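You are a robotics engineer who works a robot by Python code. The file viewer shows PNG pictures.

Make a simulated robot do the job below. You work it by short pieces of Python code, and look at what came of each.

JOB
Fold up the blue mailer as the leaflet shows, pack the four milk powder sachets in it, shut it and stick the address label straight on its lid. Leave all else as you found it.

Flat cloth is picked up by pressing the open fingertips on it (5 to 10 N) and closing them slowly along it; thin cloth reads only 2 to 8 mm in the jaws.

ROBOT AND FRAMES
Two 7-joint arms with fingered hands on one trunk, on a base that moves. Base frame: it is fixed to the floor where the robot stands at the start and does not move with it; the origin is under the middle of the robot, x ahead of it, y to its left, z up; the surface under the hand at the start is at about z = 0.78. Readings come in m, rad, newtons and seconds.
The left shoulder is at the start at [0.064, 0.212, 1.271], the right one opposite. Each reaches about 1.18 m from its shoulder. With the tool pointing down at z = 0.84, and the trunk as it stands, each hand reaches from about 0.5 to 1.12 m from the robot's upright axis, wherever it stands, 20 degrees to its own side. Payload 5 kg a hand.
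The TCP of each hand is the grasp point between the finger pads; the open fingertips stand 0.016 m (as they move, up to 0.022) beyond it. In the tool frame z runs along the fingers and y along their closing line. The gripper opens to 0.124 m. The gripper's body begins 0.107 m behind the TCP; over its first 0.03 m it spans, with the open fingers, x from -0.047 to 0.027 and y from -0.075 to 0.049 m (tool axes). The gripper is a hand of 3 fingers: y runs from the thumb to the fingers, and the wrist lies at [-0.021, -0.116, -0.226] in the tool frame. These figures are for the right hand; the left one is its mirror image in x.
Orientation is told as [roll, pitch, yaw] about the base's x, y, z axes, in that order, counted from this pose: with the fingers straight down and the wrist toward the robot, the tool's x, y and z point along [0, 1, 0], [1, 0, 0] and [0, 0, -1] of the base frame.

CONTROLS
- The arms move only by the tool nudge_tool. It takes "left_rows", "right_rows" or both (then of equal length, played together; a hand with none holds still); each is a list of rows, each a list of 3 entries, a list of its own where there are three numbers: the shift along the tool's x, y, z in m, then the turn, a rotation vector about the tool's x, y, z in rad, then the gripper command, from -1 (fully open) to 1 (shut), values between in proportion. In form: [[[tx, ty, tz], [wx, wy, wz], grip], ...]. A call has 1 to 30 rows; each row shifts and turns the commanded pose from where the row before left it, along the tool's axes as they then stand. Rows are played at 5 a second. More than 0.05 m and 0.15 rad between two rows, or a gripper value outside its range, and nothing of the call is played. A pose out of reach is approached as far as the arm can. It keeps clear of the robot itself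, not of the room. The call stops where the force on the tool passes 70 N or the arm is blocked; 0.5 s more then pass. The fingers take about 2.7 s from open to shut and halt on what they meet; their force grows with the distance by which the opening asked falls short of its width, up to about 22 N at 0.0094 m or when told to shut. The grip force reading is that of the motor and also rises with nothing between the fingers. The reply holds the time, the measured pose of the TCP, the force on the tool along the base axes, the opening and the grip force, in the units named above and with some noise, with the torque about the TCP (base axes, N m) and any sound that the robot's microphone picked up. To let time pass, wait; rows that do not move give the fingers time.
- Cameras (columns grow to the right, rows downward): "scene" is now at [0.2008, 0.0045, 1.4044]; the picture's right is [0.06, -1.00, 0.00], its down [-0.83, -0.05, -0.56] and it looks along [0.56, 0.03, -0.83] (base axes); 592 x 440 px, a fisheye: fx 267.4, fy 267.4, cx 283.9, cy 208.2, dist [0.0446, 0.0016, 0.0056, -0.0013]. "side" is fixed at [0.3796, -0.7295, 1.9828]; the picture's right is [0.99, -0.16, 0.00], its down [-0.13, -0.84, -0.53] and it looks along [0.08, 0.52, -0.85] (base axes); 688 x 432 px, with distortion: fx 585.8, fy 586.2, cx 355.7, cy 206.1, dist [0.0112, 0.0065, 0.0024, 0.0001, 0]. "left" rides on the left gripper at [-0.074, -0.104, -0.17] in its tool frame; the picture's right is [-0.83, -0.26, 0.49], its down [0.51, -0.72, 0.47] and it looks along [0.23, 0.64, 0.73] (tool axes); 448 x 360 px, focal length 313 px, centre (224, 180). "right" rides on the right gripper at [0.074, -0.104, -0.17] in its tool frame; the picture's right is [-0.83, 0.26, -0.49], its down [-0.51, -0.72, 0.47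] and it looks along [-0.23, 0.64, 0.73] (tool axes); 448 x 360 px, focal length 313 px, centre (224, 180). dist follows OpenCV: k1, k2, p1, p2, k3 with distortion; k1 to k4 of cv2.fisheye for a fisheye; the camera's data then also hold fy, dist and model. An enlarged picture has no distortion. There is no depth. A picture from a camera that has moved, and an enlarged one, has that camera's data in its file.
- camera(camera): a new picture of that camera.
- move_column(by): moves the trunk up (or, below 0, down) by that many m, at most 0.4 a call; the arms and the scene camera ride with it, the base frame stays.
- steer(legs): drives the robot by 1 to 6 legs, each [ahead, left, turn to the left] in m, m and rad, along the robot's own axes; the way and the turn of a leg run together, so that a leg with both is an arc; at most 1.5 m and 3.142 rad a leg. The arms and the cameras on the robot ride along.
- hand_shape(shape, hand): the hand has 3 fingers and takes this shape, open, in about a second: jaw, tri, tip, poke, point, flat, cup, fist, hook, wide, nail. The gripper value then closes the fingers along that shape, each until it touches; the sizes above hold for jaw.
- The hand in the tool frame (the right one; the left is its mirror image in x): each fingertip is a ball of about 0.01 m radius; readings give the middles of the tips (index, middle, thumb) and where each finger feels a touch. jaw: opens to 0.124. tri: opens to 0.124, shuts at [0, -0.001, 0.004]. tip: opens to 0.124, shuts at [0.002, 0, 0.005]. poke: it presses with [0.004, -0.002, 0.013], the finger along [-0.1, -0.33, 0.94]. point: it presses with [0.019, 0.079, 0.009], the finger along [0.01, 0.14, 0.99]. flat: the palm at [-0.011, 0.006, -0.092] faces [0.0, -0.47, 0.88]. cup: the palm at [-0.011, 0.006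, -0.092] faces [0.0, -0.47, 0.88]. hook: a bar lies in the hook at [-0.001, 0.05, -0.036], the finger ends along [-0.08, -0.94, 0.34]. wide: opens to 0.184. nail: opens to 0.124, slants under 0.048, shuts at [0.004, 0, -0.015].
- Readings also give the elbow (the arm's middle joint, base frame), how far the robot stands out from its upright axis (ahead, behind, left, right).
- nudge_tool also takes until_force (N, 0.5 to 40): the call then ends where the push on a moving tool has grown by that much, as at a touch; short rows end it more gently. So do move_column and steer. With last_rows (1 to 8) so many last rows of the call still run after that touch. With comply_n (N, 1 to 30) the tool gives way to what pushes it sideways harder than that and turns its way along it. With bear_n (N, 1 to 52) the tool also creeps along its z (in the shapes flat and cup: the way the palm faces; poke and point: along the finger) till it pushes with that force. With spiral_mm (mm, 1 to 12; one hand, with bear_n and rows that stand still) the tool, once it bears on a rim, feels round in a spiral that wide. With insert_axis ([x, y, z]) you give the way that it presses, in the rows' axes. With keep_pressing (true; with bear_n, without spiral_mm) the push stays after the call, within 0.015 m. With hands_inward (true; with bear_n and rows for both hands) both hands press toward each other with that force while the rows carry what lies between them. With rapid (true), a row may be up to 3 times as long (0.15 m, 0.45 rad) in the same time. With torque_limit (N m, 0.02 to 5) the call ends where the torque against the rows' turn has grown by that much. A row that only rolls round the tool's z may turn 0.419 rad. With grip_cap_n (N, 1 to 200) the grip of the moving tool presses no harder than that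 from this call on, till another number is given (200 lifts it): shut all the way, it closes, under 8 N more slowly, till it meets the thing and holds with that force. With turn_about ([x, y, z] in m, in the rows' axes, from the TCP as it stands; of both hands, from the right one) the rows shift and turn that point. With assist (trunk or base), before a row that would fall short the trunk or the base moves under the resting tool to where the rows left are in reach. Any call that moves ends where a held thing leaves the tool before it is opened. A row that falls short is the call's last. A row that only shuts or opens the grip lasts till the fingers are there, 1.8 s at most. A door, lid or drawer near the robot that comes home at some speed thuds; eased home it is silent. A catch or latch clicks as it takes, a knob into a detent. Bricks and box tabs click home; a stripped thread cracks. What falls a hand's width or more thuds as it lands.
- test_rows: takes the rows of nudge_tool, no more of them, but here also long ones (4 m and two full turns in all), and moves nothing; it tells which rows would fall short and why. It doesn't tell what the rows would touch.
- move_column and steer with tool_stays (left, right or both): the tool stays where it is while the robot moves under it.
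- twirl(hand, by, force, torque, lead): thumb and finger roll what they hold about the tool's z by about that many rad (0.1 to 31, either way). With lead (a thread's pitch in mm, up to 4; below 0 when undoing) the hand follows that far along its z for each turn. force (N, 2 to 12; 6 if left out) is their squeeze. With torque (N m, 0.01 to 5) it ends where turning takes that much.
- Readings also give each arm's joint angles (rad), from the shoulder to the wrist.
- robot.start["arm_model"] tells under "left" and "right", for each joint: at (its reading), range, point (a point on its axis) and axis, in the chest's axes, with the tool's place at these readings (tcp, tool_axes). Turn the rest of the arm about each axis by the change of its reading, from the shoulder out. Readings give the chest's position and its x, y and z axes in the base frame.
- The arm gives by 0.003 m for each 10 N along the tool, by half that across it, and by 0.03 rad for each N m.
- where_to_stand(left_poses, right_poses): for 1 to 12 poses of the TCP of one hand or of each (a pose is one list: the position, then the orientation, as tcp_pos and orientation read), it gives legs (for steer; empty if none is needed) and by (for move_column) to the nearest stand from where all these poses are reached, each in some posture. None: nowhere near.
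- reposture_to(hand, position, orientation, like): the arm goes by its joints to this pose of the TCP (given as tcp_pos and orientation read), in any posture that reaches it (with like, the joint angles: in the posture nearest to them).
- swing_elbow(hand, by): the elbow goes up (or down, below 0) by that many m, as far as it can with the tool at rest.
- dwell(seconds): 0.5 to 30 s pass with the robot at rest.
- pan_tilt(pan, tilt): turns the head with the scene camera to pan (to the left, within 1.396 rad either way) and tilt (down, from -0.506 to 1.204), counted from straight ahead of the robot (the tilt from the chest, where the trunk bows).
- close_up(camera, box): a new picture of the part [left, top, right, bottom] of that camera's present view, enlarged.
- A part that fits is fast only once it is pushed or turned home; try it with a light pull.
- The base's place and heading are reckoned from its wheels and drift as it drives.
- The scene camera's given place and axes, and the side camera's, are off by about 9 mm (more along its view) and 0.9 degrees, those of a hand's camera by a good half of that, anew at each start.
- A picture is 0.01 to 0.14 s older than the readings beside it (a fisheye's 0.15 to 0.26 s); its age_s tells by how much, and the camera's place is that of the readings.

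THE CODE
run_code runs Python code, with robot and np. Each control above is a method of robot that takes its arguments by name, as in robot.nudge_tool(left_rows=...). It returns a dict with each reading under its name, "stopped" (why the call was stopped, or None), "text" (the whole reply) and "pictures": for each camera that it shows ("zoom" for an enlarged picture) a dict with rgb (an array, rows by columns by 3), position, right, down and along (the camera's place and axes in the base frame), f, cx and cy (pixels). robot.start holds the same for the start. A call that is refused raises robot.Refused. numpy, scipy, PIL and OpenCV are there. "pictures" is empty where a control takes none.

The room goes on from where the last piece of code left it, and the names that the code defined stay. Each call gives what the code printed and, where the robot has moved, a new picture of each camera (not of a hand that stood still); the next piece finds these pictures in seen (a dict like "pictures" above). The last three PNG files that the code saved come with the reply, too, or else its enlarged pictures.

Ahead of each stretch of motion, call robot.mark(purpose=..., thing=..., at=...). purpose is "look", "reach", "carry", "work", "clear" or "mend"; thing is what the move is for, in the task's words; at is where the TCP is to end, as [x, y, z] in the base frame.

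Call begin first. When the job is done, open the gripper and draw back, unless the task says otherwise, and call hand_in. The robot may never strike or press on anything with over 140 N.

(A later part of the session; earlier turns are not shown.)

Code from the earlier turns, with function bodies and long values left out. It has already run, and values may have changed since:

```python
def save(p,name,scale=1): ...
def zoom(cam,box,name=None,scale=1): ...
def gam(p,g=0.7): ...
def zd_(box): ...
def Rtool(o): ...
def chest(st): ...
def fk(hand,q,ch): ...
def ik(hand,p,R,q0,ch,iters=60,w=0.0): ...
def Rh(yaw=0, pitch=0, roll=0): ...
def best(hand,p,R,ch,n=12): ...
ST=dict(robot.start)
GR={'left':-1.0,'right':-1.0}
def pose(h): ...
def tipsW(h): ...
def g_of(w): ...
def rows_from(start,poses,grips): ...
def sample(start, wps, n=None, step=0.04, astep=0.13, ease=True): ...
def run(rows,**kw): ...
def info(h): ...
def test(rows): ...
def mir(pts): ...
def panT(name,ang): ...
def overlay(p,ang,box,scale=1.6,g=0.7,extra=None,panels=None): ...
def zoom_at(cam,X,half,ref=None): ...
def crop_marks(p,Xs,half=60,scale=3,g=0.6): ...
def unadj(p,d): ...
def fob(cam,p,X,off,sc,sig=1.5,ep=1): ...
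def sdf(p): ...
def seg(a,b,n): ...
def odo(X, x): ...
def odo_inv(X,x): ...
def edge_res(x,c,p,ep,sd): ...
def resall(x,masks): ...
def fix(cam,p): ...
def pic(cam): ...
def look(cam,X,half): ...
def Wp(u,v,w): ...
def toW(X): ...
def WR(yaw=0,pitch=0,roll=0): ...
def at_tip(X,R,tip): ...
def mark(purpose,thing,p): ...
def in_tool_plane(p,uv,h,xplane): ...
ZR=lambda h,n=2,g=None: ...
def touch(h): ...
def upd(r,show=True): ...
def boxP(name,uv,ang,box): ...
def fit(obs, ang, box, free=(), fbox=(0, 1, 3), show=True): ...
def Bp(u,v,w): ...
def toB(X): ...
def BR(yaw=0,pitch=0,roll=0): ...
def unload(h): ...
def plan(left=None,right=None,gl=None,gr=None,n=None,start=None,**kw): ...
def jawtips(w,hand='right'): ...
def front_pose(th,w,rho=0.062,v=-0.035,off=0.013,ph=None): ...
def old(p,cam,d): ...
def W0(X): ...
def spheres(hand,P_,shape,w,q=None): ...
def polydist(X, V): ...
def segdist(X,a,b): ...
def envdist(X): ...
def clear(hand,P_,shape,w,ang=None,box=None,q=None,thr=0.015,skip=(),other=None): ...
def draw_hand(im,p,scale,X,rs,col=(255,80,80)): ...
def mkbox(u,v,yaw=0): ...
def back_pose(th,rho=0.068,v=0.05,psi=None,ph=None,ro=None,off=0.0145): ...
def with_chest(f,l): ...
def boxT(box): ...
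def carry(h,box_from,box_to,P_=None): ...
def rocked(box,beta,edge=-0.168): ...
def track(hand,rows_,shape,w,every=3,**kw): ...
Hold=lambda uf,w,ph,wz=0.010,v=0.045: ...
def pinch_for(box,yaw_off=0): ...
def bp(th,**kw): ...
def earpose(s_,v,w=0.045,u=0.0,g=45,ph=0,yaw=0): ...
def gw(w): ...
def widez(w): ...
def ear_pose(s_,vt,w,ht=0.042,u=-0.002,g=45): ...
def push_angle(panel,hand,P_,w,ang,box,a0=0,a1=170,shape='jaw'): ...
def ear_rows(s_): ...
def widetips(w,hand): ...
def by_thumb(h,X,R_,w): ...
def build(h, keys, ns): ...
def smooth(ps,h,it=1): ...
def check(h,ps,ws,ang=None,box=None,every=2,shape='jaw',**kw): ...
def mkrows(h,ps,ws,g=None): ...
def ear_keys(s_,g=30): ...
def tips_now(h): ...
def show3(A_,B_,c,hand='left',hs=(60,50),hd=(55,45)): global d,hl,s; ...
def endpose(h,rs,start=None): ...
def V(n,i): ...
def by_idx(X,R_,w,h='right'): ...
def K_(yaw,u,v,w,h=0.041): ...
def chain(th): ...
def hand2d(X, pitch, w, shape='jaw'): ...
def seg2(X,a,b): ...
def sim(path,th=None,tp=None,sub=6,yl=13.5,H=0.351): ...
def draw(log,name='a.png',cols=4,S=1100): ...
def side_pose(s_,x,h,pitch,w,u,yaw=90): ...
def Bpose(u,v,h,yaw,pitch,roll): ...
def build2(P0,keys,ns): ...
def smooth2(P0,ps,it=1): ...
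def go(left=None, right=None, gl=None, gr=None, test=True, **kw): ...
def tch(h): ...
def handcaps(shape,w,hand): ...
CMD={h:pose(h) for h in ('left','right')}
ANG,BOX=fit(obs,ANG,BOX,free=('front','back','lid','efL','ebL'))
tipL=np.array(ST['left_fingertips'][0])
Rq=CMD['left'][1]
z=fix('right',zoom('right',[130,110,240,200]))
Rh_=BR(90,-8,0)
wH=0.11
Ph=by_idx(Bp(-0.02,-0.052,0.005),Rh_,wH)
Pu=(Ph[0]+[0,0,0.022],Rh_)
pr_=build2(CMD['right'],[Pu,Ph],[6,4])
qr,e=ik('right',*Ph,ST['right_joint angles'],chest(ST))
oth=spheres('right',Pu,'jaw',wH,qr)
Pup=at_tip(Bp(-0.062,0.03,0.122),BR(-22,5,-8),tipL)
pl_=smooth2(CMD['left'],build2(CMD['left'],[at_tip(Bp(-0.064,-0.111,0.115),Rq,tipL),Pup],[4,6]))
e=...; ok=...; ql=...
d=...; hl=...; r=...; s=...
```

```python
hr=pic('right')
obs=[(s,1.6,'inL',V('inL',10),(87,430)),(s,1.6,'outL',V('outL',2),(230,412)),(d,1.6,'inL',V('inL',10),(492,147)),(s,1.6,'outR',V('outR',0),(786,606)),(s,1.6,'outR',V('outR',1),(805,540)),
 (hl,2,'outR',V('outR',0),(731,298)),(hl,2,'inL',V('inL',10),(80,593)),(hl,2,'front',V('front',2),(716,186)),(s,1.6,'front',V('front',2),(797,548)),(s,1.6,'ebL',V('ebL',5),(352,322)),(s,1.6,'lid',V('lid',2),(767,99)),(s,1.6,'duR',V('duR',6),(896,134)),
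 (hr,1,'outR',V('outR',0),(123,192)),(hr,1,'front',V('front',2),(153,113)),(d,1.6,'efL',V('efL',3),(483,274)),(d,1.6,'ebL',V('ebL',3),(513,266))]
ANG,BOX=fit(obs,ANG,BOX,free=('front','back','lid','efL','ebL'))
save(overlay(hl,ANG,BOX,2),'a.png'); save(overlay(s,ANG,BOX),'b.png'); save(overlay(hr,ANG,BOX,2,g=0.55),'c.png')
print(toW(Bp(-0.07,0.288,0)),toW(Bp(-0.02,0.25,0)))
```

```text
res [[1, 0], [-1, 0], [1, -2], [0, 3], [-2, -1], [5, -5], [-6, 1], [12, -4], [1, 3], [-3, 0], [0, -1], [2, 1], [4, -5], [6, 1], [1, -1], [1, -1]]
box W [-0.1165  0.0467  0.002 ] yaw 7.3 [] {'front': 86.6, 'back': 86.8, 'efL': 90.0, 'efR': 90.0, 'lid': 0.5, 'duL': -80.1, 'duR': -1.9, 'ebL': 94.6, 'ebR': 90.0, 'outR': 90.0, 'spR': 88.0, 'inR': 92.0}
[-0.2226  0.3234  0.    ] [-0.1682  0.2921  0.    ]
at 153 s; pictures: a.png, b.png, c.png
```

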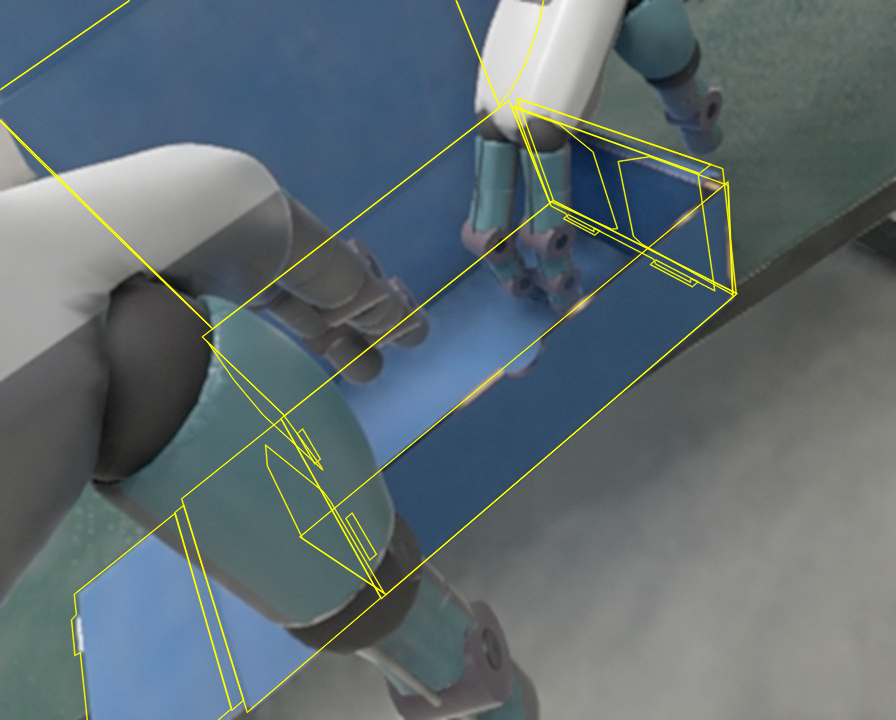

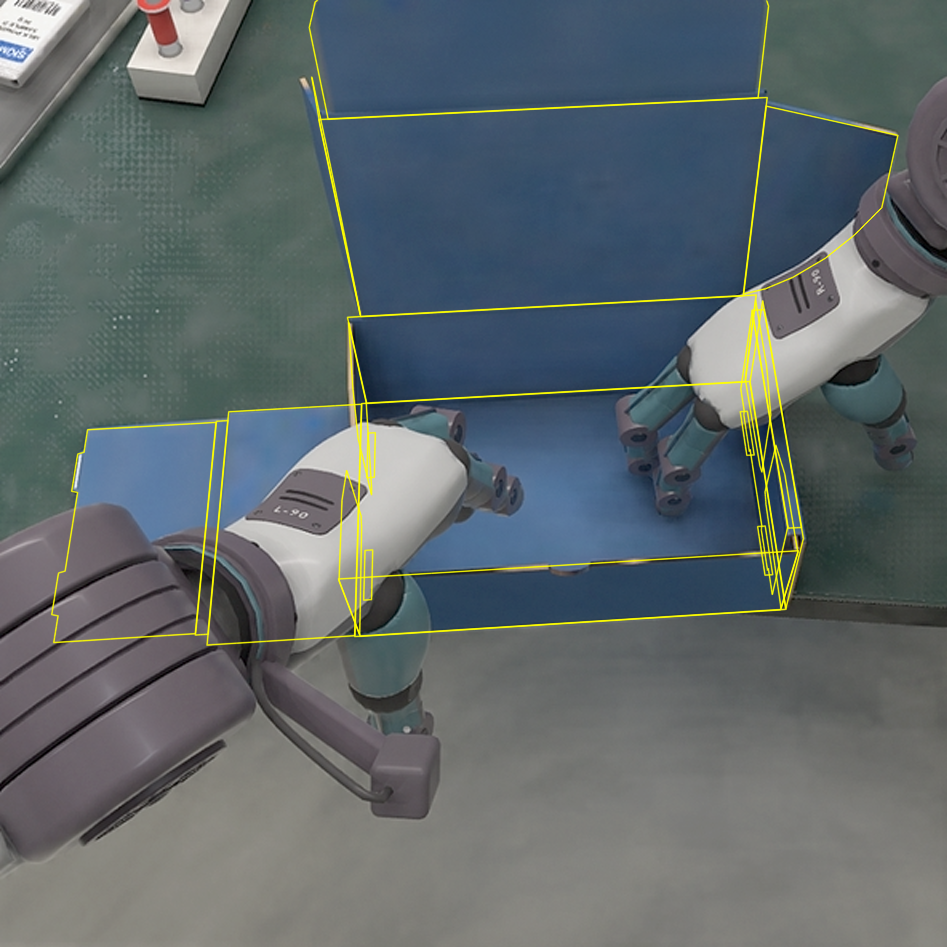

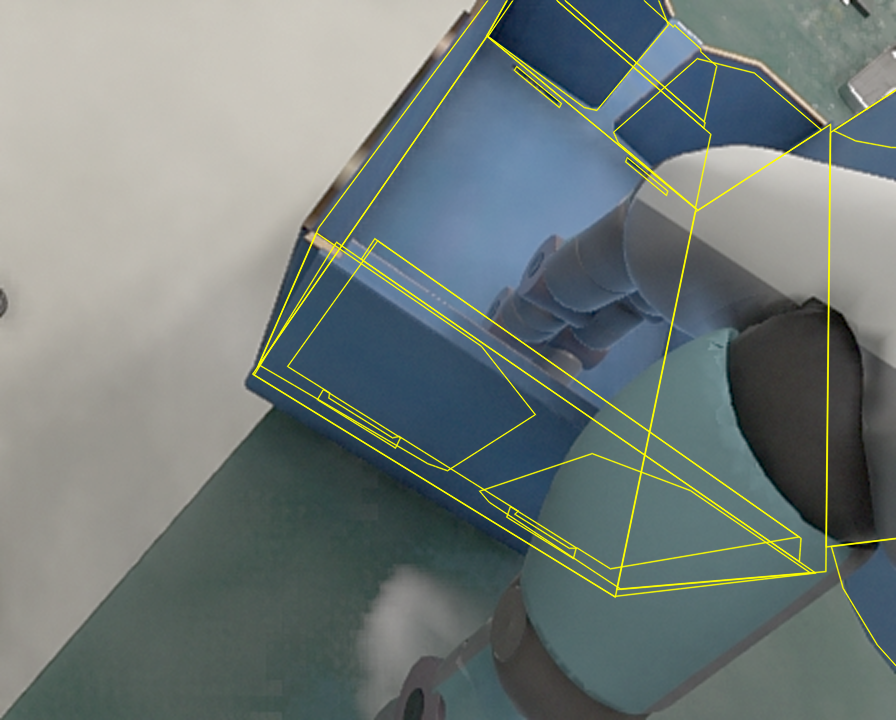

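```python
oth=spheres('right',pose('right'),'jaw',wH,ST['right_joint angles']); w=0.05
print(toB(CMD['left'][0]))
appr=[Bpose(-0.145,0.17,0.10,-45,25,-5),Bpose(-0.135,0.255,0.0,-68,50,-2),Bpose(-0.115,0.275,-0.10,-77,62,0),side_pose(1,-0.13,-0.076,62,w,-0.062,78)]
pa=smooth2(CMD['left'],sample(CMD['left'],appr,step=0.035,astep=0.12))
wa=[max(0.05,0.124-0.012*i) for i in range(len(pa))]
check('left',pa,wa,ANG,BOX,every=1,other=oth)
path=[(-0.125,-0.04,62,w),(-0.113,0.0,62,w),(-0.095,0.04,61,w),(-0.07,0.078,59,w),(-0.04,0.108,56,w),(-0.008,0.125,52,w),(0.02,0.127,46,w),(0.04,0.117,35,w),(0.051,0.096,23,w),(0.055,0.068,12,w),(0.0565,0.043,6,w)]
US=[-0.062,-0.061,-0.053,-0.04,-0.028,-0.018,-0.012,-0.01,-0.01,-0.01,-0.01]; YS=[78,78,79,81,83,85,87,88,89,90,90]
pb=sample(pa[-1],[side_pose(1,*c,u,y) for c,u,y in zip(path,US,YS)],step=0.024,astep=0.09)
q=ST['left_joint angles']
for i,P_ in enumerate(pa+pb):
    q,e=ik('left',*P_,q,chest(ST))
    if i>=len(pa): print(i,'e%.3f'%e,q.round(2),clear('left',P_,'jaw',w,ANG,BOX,q,other=oth,skip=('outL','spL','inL')))
print(robot.test_rows(left_rows=rows_from(CMD['left'],(pa+pb)[1::2]+[pb[-1]],[g_of(w)]*40))['text'][:200])
```

```text
[-0.127   0.0622  0.1116]
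   left 12 e0.000  ['inL/mid2 10']
   left 13 e0.000  ['inL/mid2 7']
   left 14 e0.000 [ 0.3   0.75 -0.66  0.95 -0.27  1.47  0.76] ['inL/mid2 9']
15 e0.000 [ 0.28  0.77 -0.65  1.01 -0.26  1.44  0.77] []
16 e0.000 [ 0.25  0.82 -0.64  1.11 -0.24  1.39  0.79] []
17 e0.000 [ 0.22  0.85 -0.62  1.2  -0.22  1.34  0.81] ['table/mid0 14']
18 e0.000 [ 0.2   0.89 -0.61  1.28 -0.21  1.29  0.82] ['table/mid0 13']
19 e0.000 [ 0.2   0.92 -0.6   1.35 -0.21  1.24  0.85] []
20 e0.000 [ 0.2   0.94 -0.6   1.41 -0.21  1.2   0.88] []
21 e0.000 [ 0.22  0.97 -0.61  1.46 -0.22  1.15  0.91] []
22 e0.000 [ 0.25  0.98 -0.62  1.51 -0.24  1.11  0.95] []
23 e0.000 [ 0.28  1.   -0.64  1.56 -0.26  1.06  1.  ] []
24 e0.000 [ 0.33  1.01 -0.66  1.61 -0.3   1.01  1.05] []
25 e0.000 [ 0.38  1.02 -0.7   1.65 -0.35  0.96  1.12] []
26 e0.000 [ 0.46  1.03 -0.76  1.68 -0.44  0.89  1.21] []
27 e0.000 [ 0.54  1.04 -0.83  1.72 -0.53  0.83  1.31] []
28 e0.000 [ 0.61  1.06 -0.9   1.76 -0.63  0.77  1.41] ['efL/th0 13']
29 e0.000 [ 0.69  1.07 -0.97  1.79 -0.74  0.73  1.53] ['efL/th0 9']
30 e0.000 [ 0.76  1.07 -1.05  1.81 -0.87  0.7   1.65] ['efL/th0 6']
31 e0.000 [ 0.84  1.07 -1.13  1.83 -1.    0.68  1.79] ['efL/th0 3']
32 e0.000 [ 0.91  1.06 -1.21  1.85 -1.13  0.67  1.92] ['efL/th0 3']
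33 e0.000 [ 0.98  1.04 -1.27  1.85 -1.26  0.68  2.05] ['efL/th0 2']
34 e0.000 [ 1.02  1.02 -1.34  1.85 -1.4   0.7   2.17] ['efL/th0 2']
35 e0.000 [ 1.04  1.   -1.36  1.85 -1.47  0.71  2.23] ['efL/th0 2', 'ebL/th0 15']
every row is in reach
left fingertips at the last pose, as now bent (base frame): [[0.183, 0.174, 0.83], [0.206, 0.184, 0.829], [0.126, 0.303, 0.816]]
at 153 s; pictures: scene, side
```

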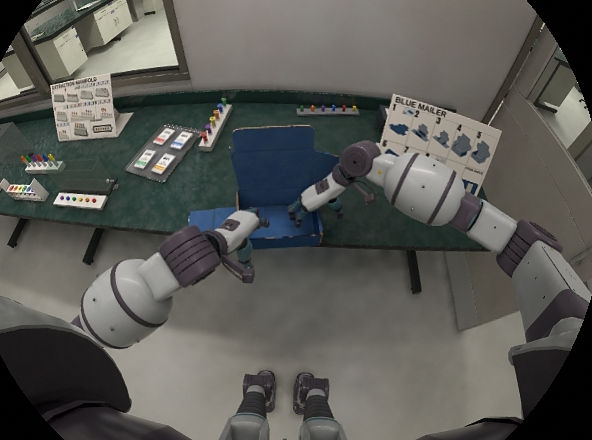

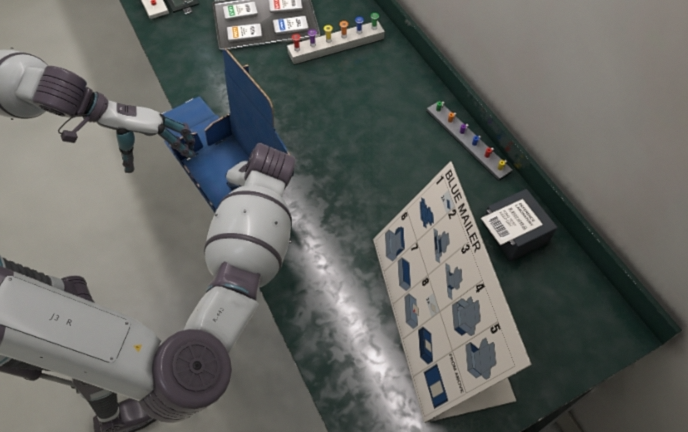

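```python
path=[(-0.125,-0.04,62,w),(-0.113,0.0,62,w),(-0.095,0.04,61,w),(-0.07,0.076,60,w),(-0.04,0.102,58,w),(-0.01,0.112,57,w),(0.01,0.11,56,w),(0.025,0.103,54,w),(0.034,0.091,47,w),(0.046,0.073,32,w),(0.054,0.056,16,w),(0.0565,0.043,6,w)]
log=sim([(-0.13,-0.076,62,w)]+path)
for c,th,con,tip in log: print(c.round(3),th.round(),[(a,str(b),float(c_)) for a,b,c_ in con],tip.round(3))
US=[-0.063,-0.062,-0.054,-0.04,-0.028,-0.018,-0.012,-0.01,-0.01,-0.01,-0.01,-0.01]; YS=[78,78,79,81,83,85,87,88,89,90,90,90]
pb=sample(pa[-1],[side_pose(1,*c,u,y) for c,u,y in zip(path,US,YS)],step=0.024,astep=0.09); print(len(pb))
mark('reach','blue mailer: left side wall',pa[-1][0])
r=go(left=pa,gl=[g_of(x) for x in wa])
print(toB(tipsW('left')),tch('left')); info('right')
s=look('scene',Bp(0,0.12,0.02),(75,55)); d=look('side',Bp(0,0.15,0.02),(90,75))
save(overlay(s,ANG,BOX),'b.png'); save(overlay(d,ANG,BOX),'c.png')
```

```text
[-0.125 -0.04  62.     0.05 ] [7. 4. 4.] [('in', 'mid2', 0.2)] [-0.164  0.029]
[-0.113  0.    62.     0.05 ] [19.  8.  7.] [('in', 'mid2', 0.5)] [-0.148  0.075]
[-0.095  0.04  61.     0.05 ] [34. 10.  9.] [('in', 'mid2', 0.6)] [-0.119  0.114]
[-0.07   0.076 60.     0.05 ] [54.  9.  7.] [('in', 'mid1', 0.9)] [-0.078  0.146]
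[-0.04   0.102 58.     0.05 ] [73.  8.  5.] [('in', 'mid0', 1.2)] [-0.03   0.163]
[-0.01   0.112 57.     0.05 ] [88. 10.  7.] [('in', 'mid0', 1.3)] [0.018 0.164]
[ 0.01  0.11 56.    0.05] [91. 33. 14.] [('in', 'mid0', 2.8)] [0.064 0.139]
[ 0.025  0.103 54.     0.05 ] [87. 51. 35.] [('out', 'th0', 0.5), ('in', 'mid0', 2.7)] [0.078 0.095]
[ 0.034  0.091 47.     0.05 ] [89. 61. 45.] [('out', 'th0', 2.7), ('in', 'mid0', 3.2)] [0.08  0.063]
[ 0.046  0.073 32.     0.05 ] [90. 68. 58.] [('out', 'th0', 4.1), ('in', 'mid0', 2.5)] [0.07  0.039]
[ 0.054  0.056 16.     0.05 ] [91. 71. 64.] [('out', 'th0', 3.8), ('in', 'mid0', 2.0)] [0.062 0.028]
[0.056 0.043 6.    0.05 ] [91. 73. 68.] [('out', 'th0', 8.0), ('in', 'mid0', 1.7)] [0.056 0.021]
23
t=156.5 stopped: None []
  left p [0.0276 0.3692 0.6766] o [ -0.2 -62.2 -50.2] F [-0.8, -0.4, 1.3] T [0.04, 0.03, 0.02] w 0.0497 gf 0.1 elb [-0.3806, 0.4341, 1.0013] q [0.297, 0.745, -0.665, 0.937, -0.265, 1.48, 0.759]
[[-0.0708  0.2531 -0.0773]
 [-0.0473  0.2577 -0.0754]
 [-0.07    0.2872 -0.1387]] []
  right p [0.272  0.0464 0.8057] o [ -0.8   6.6 119.9] F [0.7, -2.5, 14.8] T [0.87, 0.24, 0.02] w 0.1096 gf 0.0 elb [0.1818, -0.435, 1.1102] q [1.025, 0.682, -1.246, 1.682, -1.73, 1.107, 2.213]
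at 157 s; pictures: scene, left, side, b.png, c.png
```

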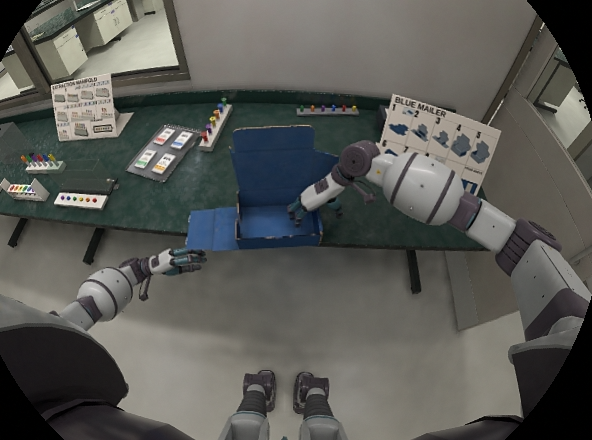

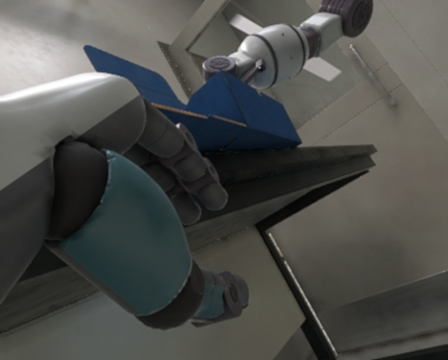

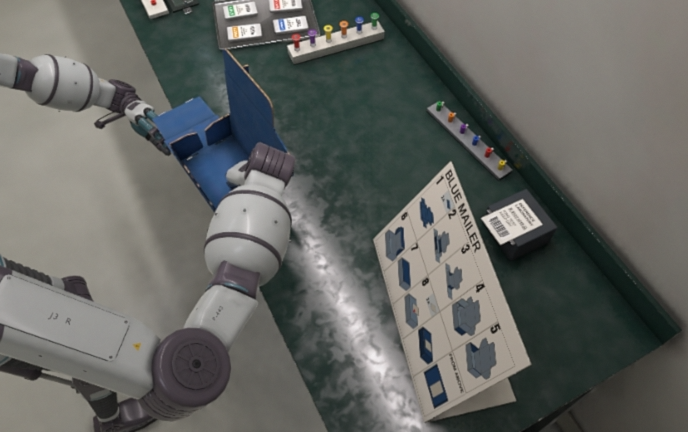

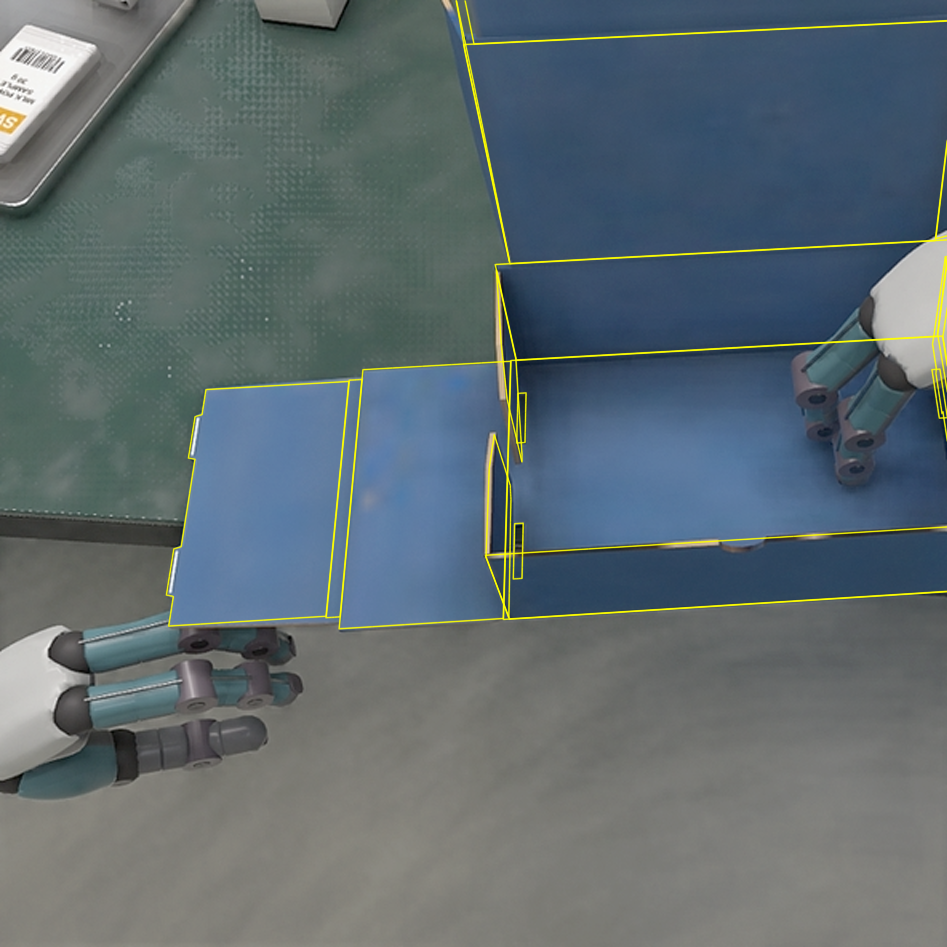

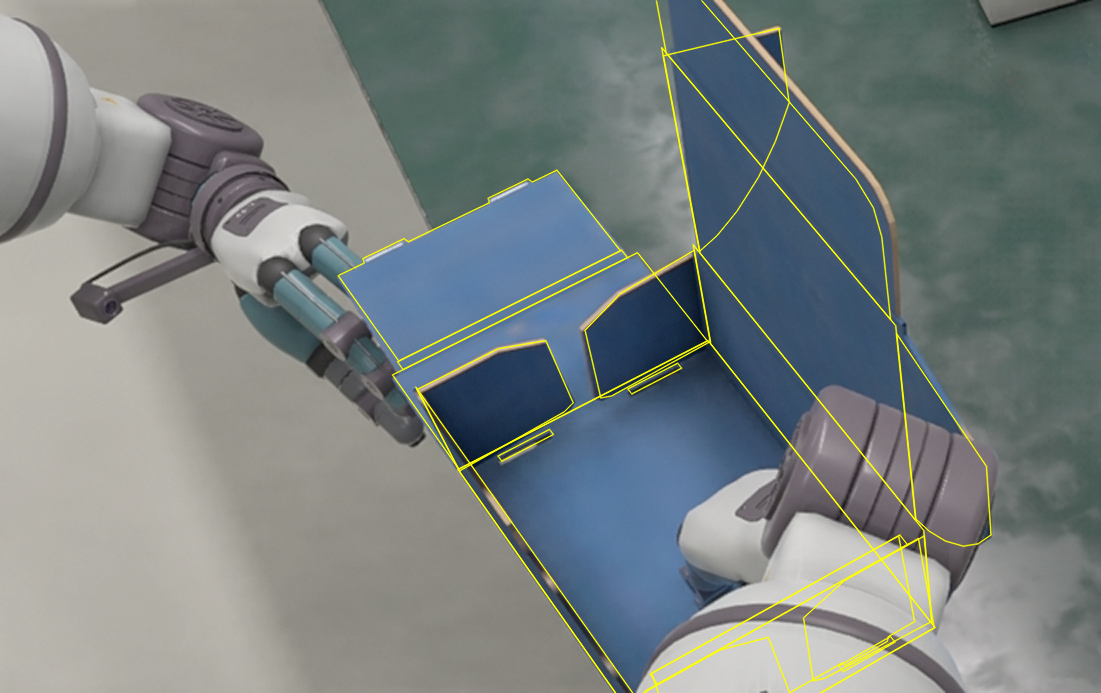

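```python
k=[i for i,P_ in enumerate(pb) if toB(P_[0]+P_[1]@widetips(w,'left')[0])[1]<0.121-0.03][0]; print(k,len(pb))
mark('work','blue mailer: roll the left side wall over the ears',pb[-1][0])
r=go(left=pb[:k+1]); print(toB(tipsW('left')),tch('left'))
if r and not r['stopped'] and np.linalg.norm(ST['left_ft_force'])<9:
    r=go(left=pb[k+1:],until_force=9); print(toB(tipsW('left')),tch('left'))
info('right')
hl=pic('left'); s=look('scene',Bp(-0.02,0.09,0.05),(35,32)); hr=pic('right')
save(gam(hl,0.55),'a.png',2); save(gam(s,0.6),'b.png',1.6); save(gam(hr,0.55),'c.png',2)
```

```text
13 23
t=159.8 stopped: None []
  left p [0.1511 0.2537 0.8533] o [  0.1 -48.1 -61.5] F [0.6, 0.4, 2.8] T [-0.07, -0.08, 0.04] w 0.0507 gf 0.1 elb [-0.3555, 0.5089, 1.085] q [0.515, 0.946, -0.826, 1.592, -0.489, 0.939, 1.208]
[[-0.0178  0.0873  0.0953]
 [ 0.0062  0.0875  0.0949]
 [-0.0113  0.1362  0.0421]] [[-0.018, 0.087, 0.087], [0.01, 0.082, 0.086], None]
t=162.2 stopped: None []
  left p [0.1585 0.2414 0.8273] o [ -0.1  -5.9 -62.4] F [0.7, -1.7, 3.0] T [-0.03, -0.03, -0.05] w 0.0497 gf 0.1 elb [-0.2644, 0.5553, 1.1789] q [1.042, 1.0, -1.37, 1.843, -1.459, 0.712, 2.232]
[[-0.0173  0.0663  0.0455]
 [ 0.0065  0.0663  0.045 ]
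 [-0.0101  0.1367  0.038 ]] [[-0.018, 0.072, 0.039], [0.009, 0.07, 0.037], None]
  right p [0.2718 0.0467 0.8058] o [ -0.9   6.6 119.9] F [0.7, -1.9, 13.8] T [0.89, 0.28, -0.02] w 0.11 gf 0.1 elb [0.1835, -0.4323, 1.1105] q [1.025, 0.682, -1.246, 1.682, -1.73, 1.105, 2.215]
at 162 s; pictures: scene, left, side, a.png, b.png, c.png
```

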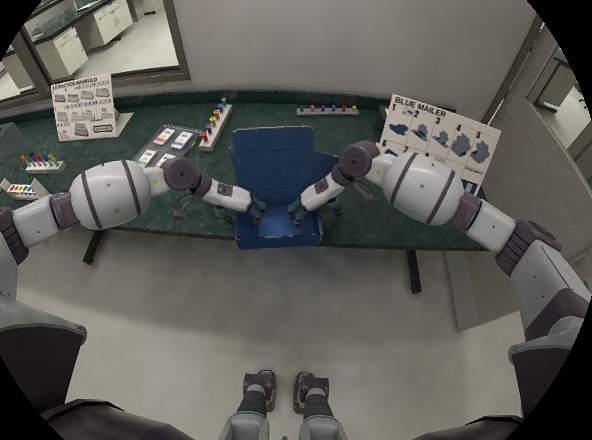

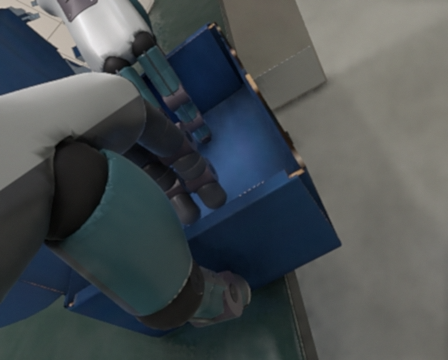

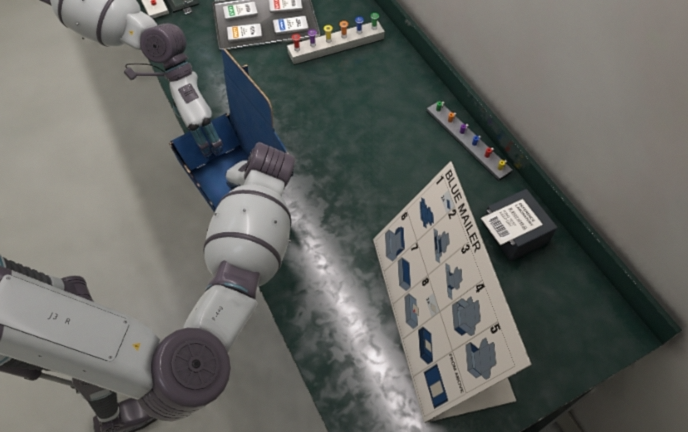

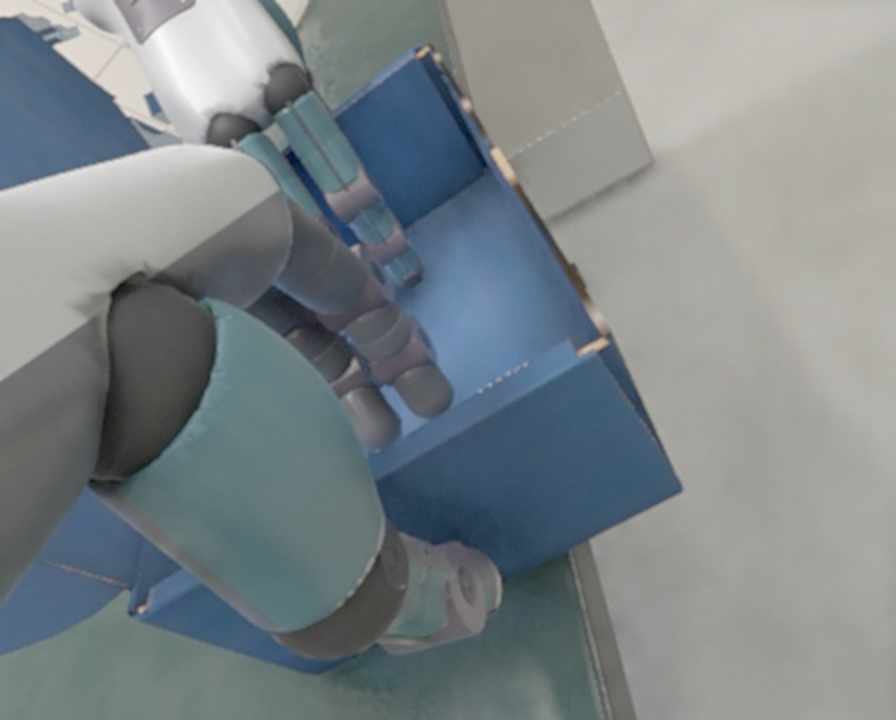

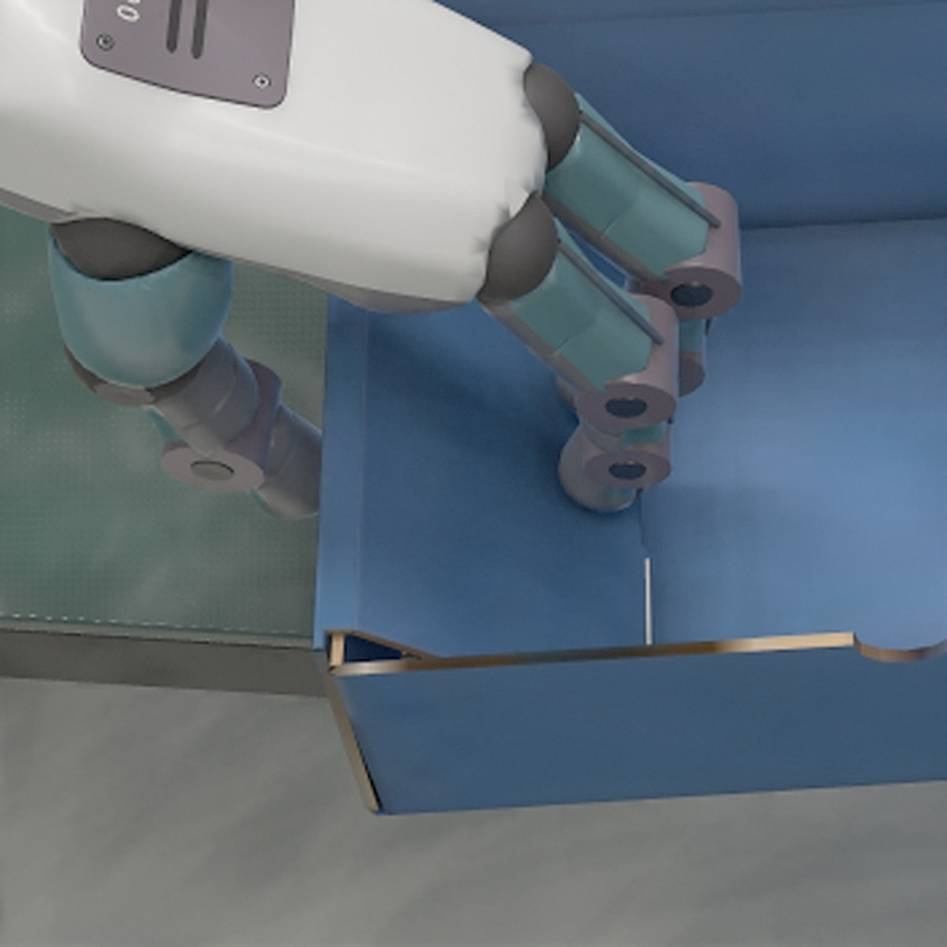

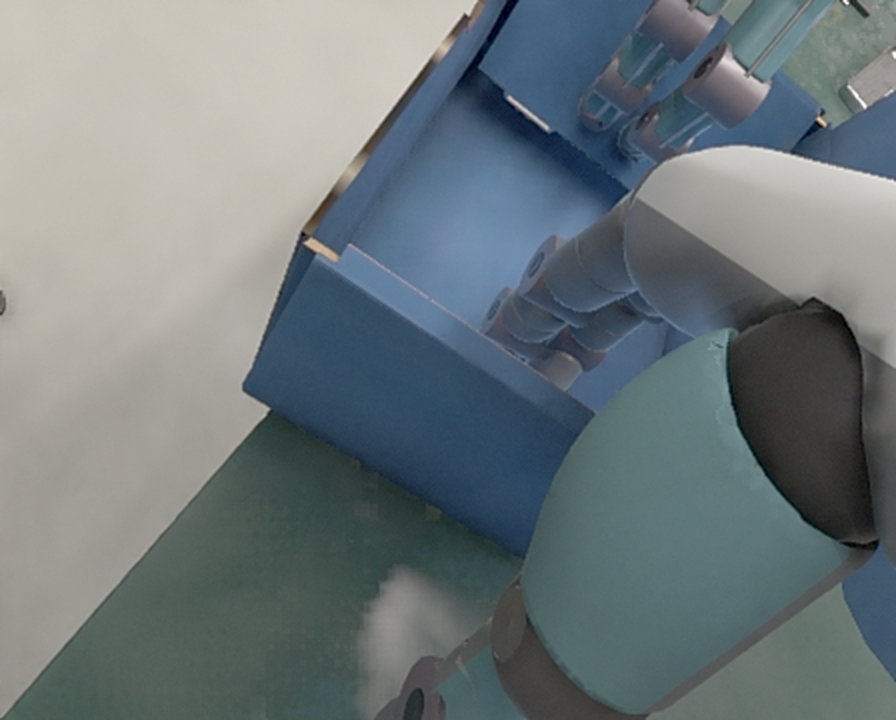

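```python
b0=toB(CMD['left'][0]); print(b0,toB(pose('left')[0])); b1=np.array([b0[0],0.1165,0.034])
pl_=[]; wsl=np.linspace(0.05,0.01,11)[1:]
for f in np.linspace(0,1,11)[1:]:
    g_=np.clip((f-0.2)/0.8,0,1); pl_.append((Bp(b0[0],b0[1]+(b1[1]-b0[1])*f,b0[2]+(b1[2]-b0[2])*g_),BR(-90,6-3*f,0)))
pl_+=[pl_[-1]]; gl=[g_of(x) for x in wsl]+[1.0]
mark('work','blue mailer: squeeze the left wall till its tabs click',pl_[-1][0])
r=go(left=pl_,gl=gl)
print(toB(tipsW('left')),tch('left')); info('right')
hl=pic('left'); s=look('scene',Bp(-0.02,0.09,0.05),(35,32)); hr=pic('right')
save(gam(hl,0.55),'a.png',2); save(gam(s,0.6),'b.png',1.6); save(gam(hr,0.55),'c.png',2)
```

```text
[-0.01    0.1001  0.0458] [-0.0093  0.101   0.0463]
t=165.2 stopped: None []
  left p [0.1511 0.2543 0.8164] o [ -0.2  -3.2 -62.4] F [0.9, -2.8, 4.5] T [-0.05, -0.05, 0.01] w 0.027 gf 16.0 elb [-0.2657, 0.5565, 1.1825] q [1.045, 1.007, -1.384, 1.836, -1.496, 0.733, 2.251]
[[-0.0192  0.0928  0.0318]
 [ 0.0056  0.0929  0.0318]
 [-0.0115  0.1331  0.0321]] [[-0.019, 0.099, 0.031], [0.007, 0.1, 0.03], [-0.011, 0.125, 0.033]]
  right p [0.2715 0.0468 0.8054] o [ -0.9   6.5 119.9] F [-0.1, 0.4, 12.8] T [0.81, 0.31, -0.08] w 0.1102 gf 0.2 elb [0.1819, -0.4321, 1.1092] q [1.025, 0.681, -1.246, 1.682, -1.728, 1.105, 2.213]
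at 165 s; pictures: scene, left, side, a.png, b.png, c.png
```

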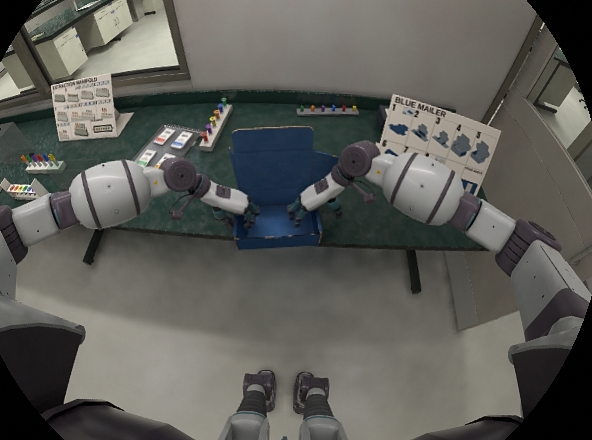

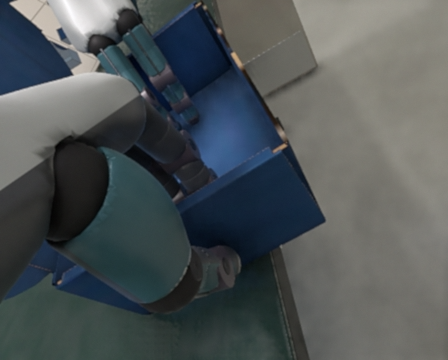

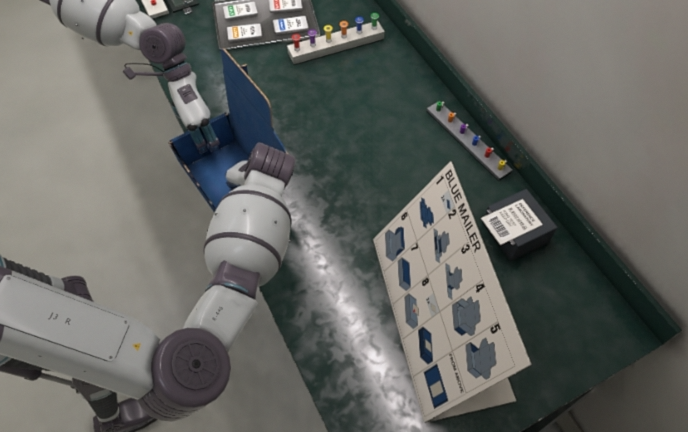

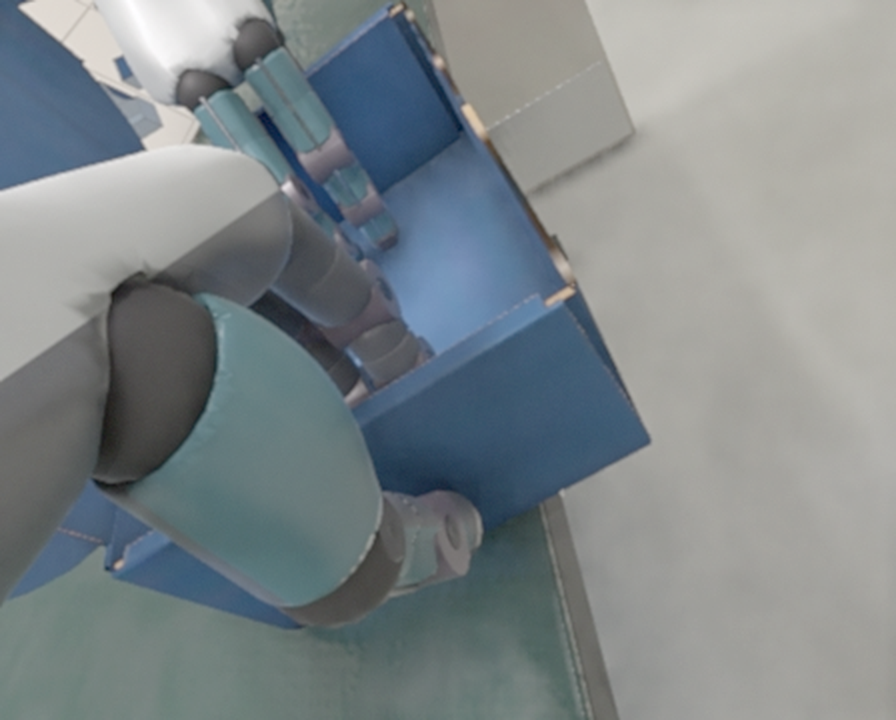

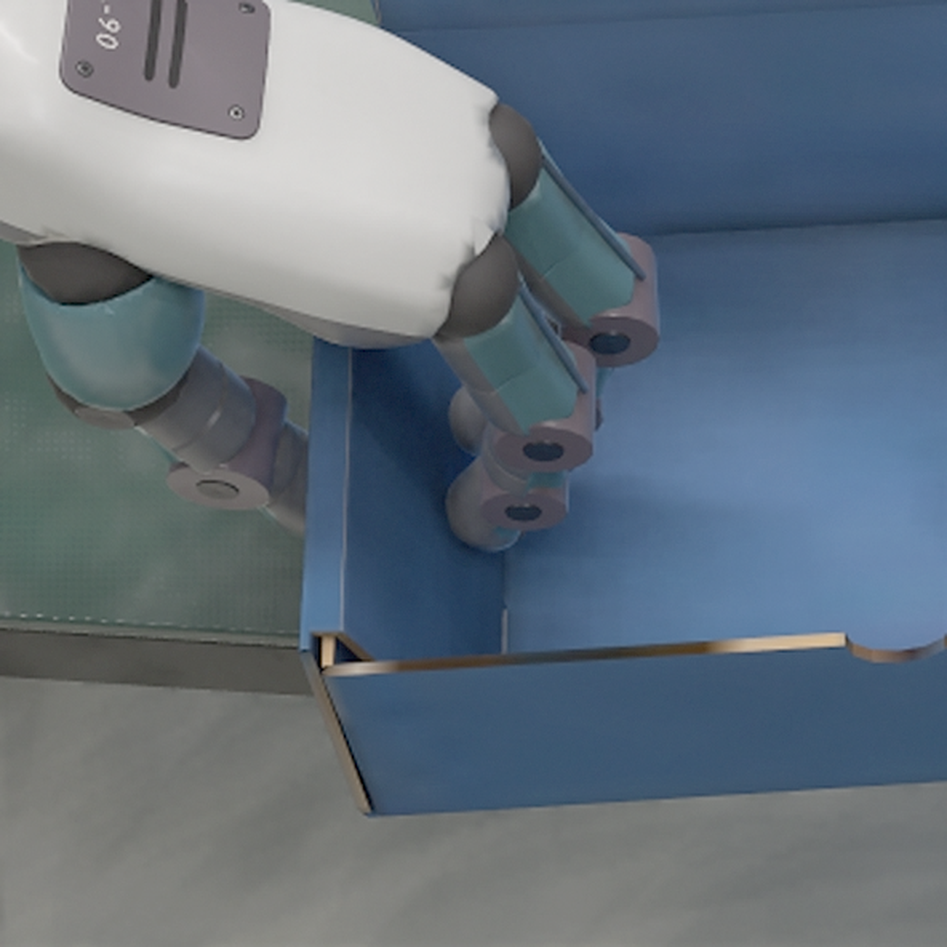

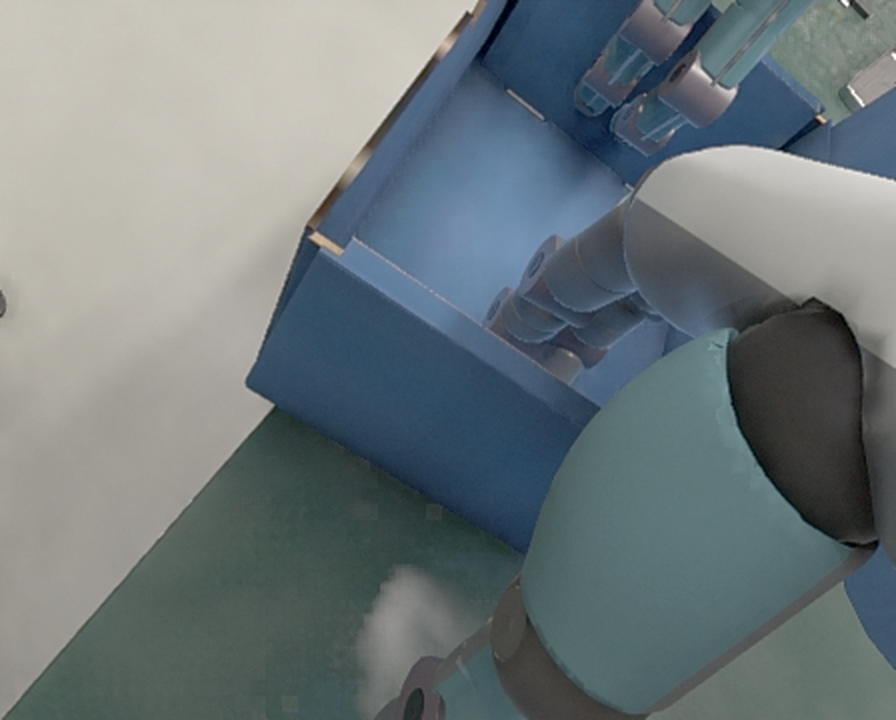

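```python
print(toB(tips_now('left')))
pl_=build2(CMD['left'],[(CMD['left'][0]+[0,0,0.003],CMD['left'][1])]*2,[3,2])
r=go(left=pl_,gl=1.0)
print(toB(tipsW('left')),tch('left')); info('right')
s=look('scene',Bp(-0.02,0.09,0.05),(35,32)); hr=pic('right')
save(gam(s,0.6),'b.png',1.6); save(gam(hr,0.55),'c.png',2)
```

```text
[[-0.0186  0.093   0.031 ]
 [ 0.006   0.0926  0.031 ]
 [-0.0112  0.1331  0.031 ]]
t=166.7 stopped: None []
  left p [0.1504 0.2548 0.8167] o [ -0.2  -3.2 -62.4] F [0.5, -2.0, -2.6] T [-0.04, -0.04, 0.0] w 0.0234 gf 22.4 elb [-0.2661, 0.5587, 1.1819] q [1.045, 1.009, -1.384, 1.838, -1.497, 0.733, 2.255]
[[-0.0188  0.0965  0.0325]
 [ 0.0044  0.0958  0.0325]
 [-0.0115  0.1323  0.0328]] [[-0.019, 0.103, 0.031], [0.004, 0.104, 0.03], [-0.011, 0.125, 0.033]]
  right p [0.2717 0.0483 0.807 ] o [ -0.8   6.4 119.9] F [-0.6, 0.9, 13.3] T [0.86, 0.35, 0.01] w 0.1098 gf 0.0 elb [0.1819, -0.4321, 1.1092] q [1.025, 0.681, -1.246, 1.682, -1.728, 1.105, 2.213]
at 167 s; pictures: scene, left, side, b.png, c.png
```

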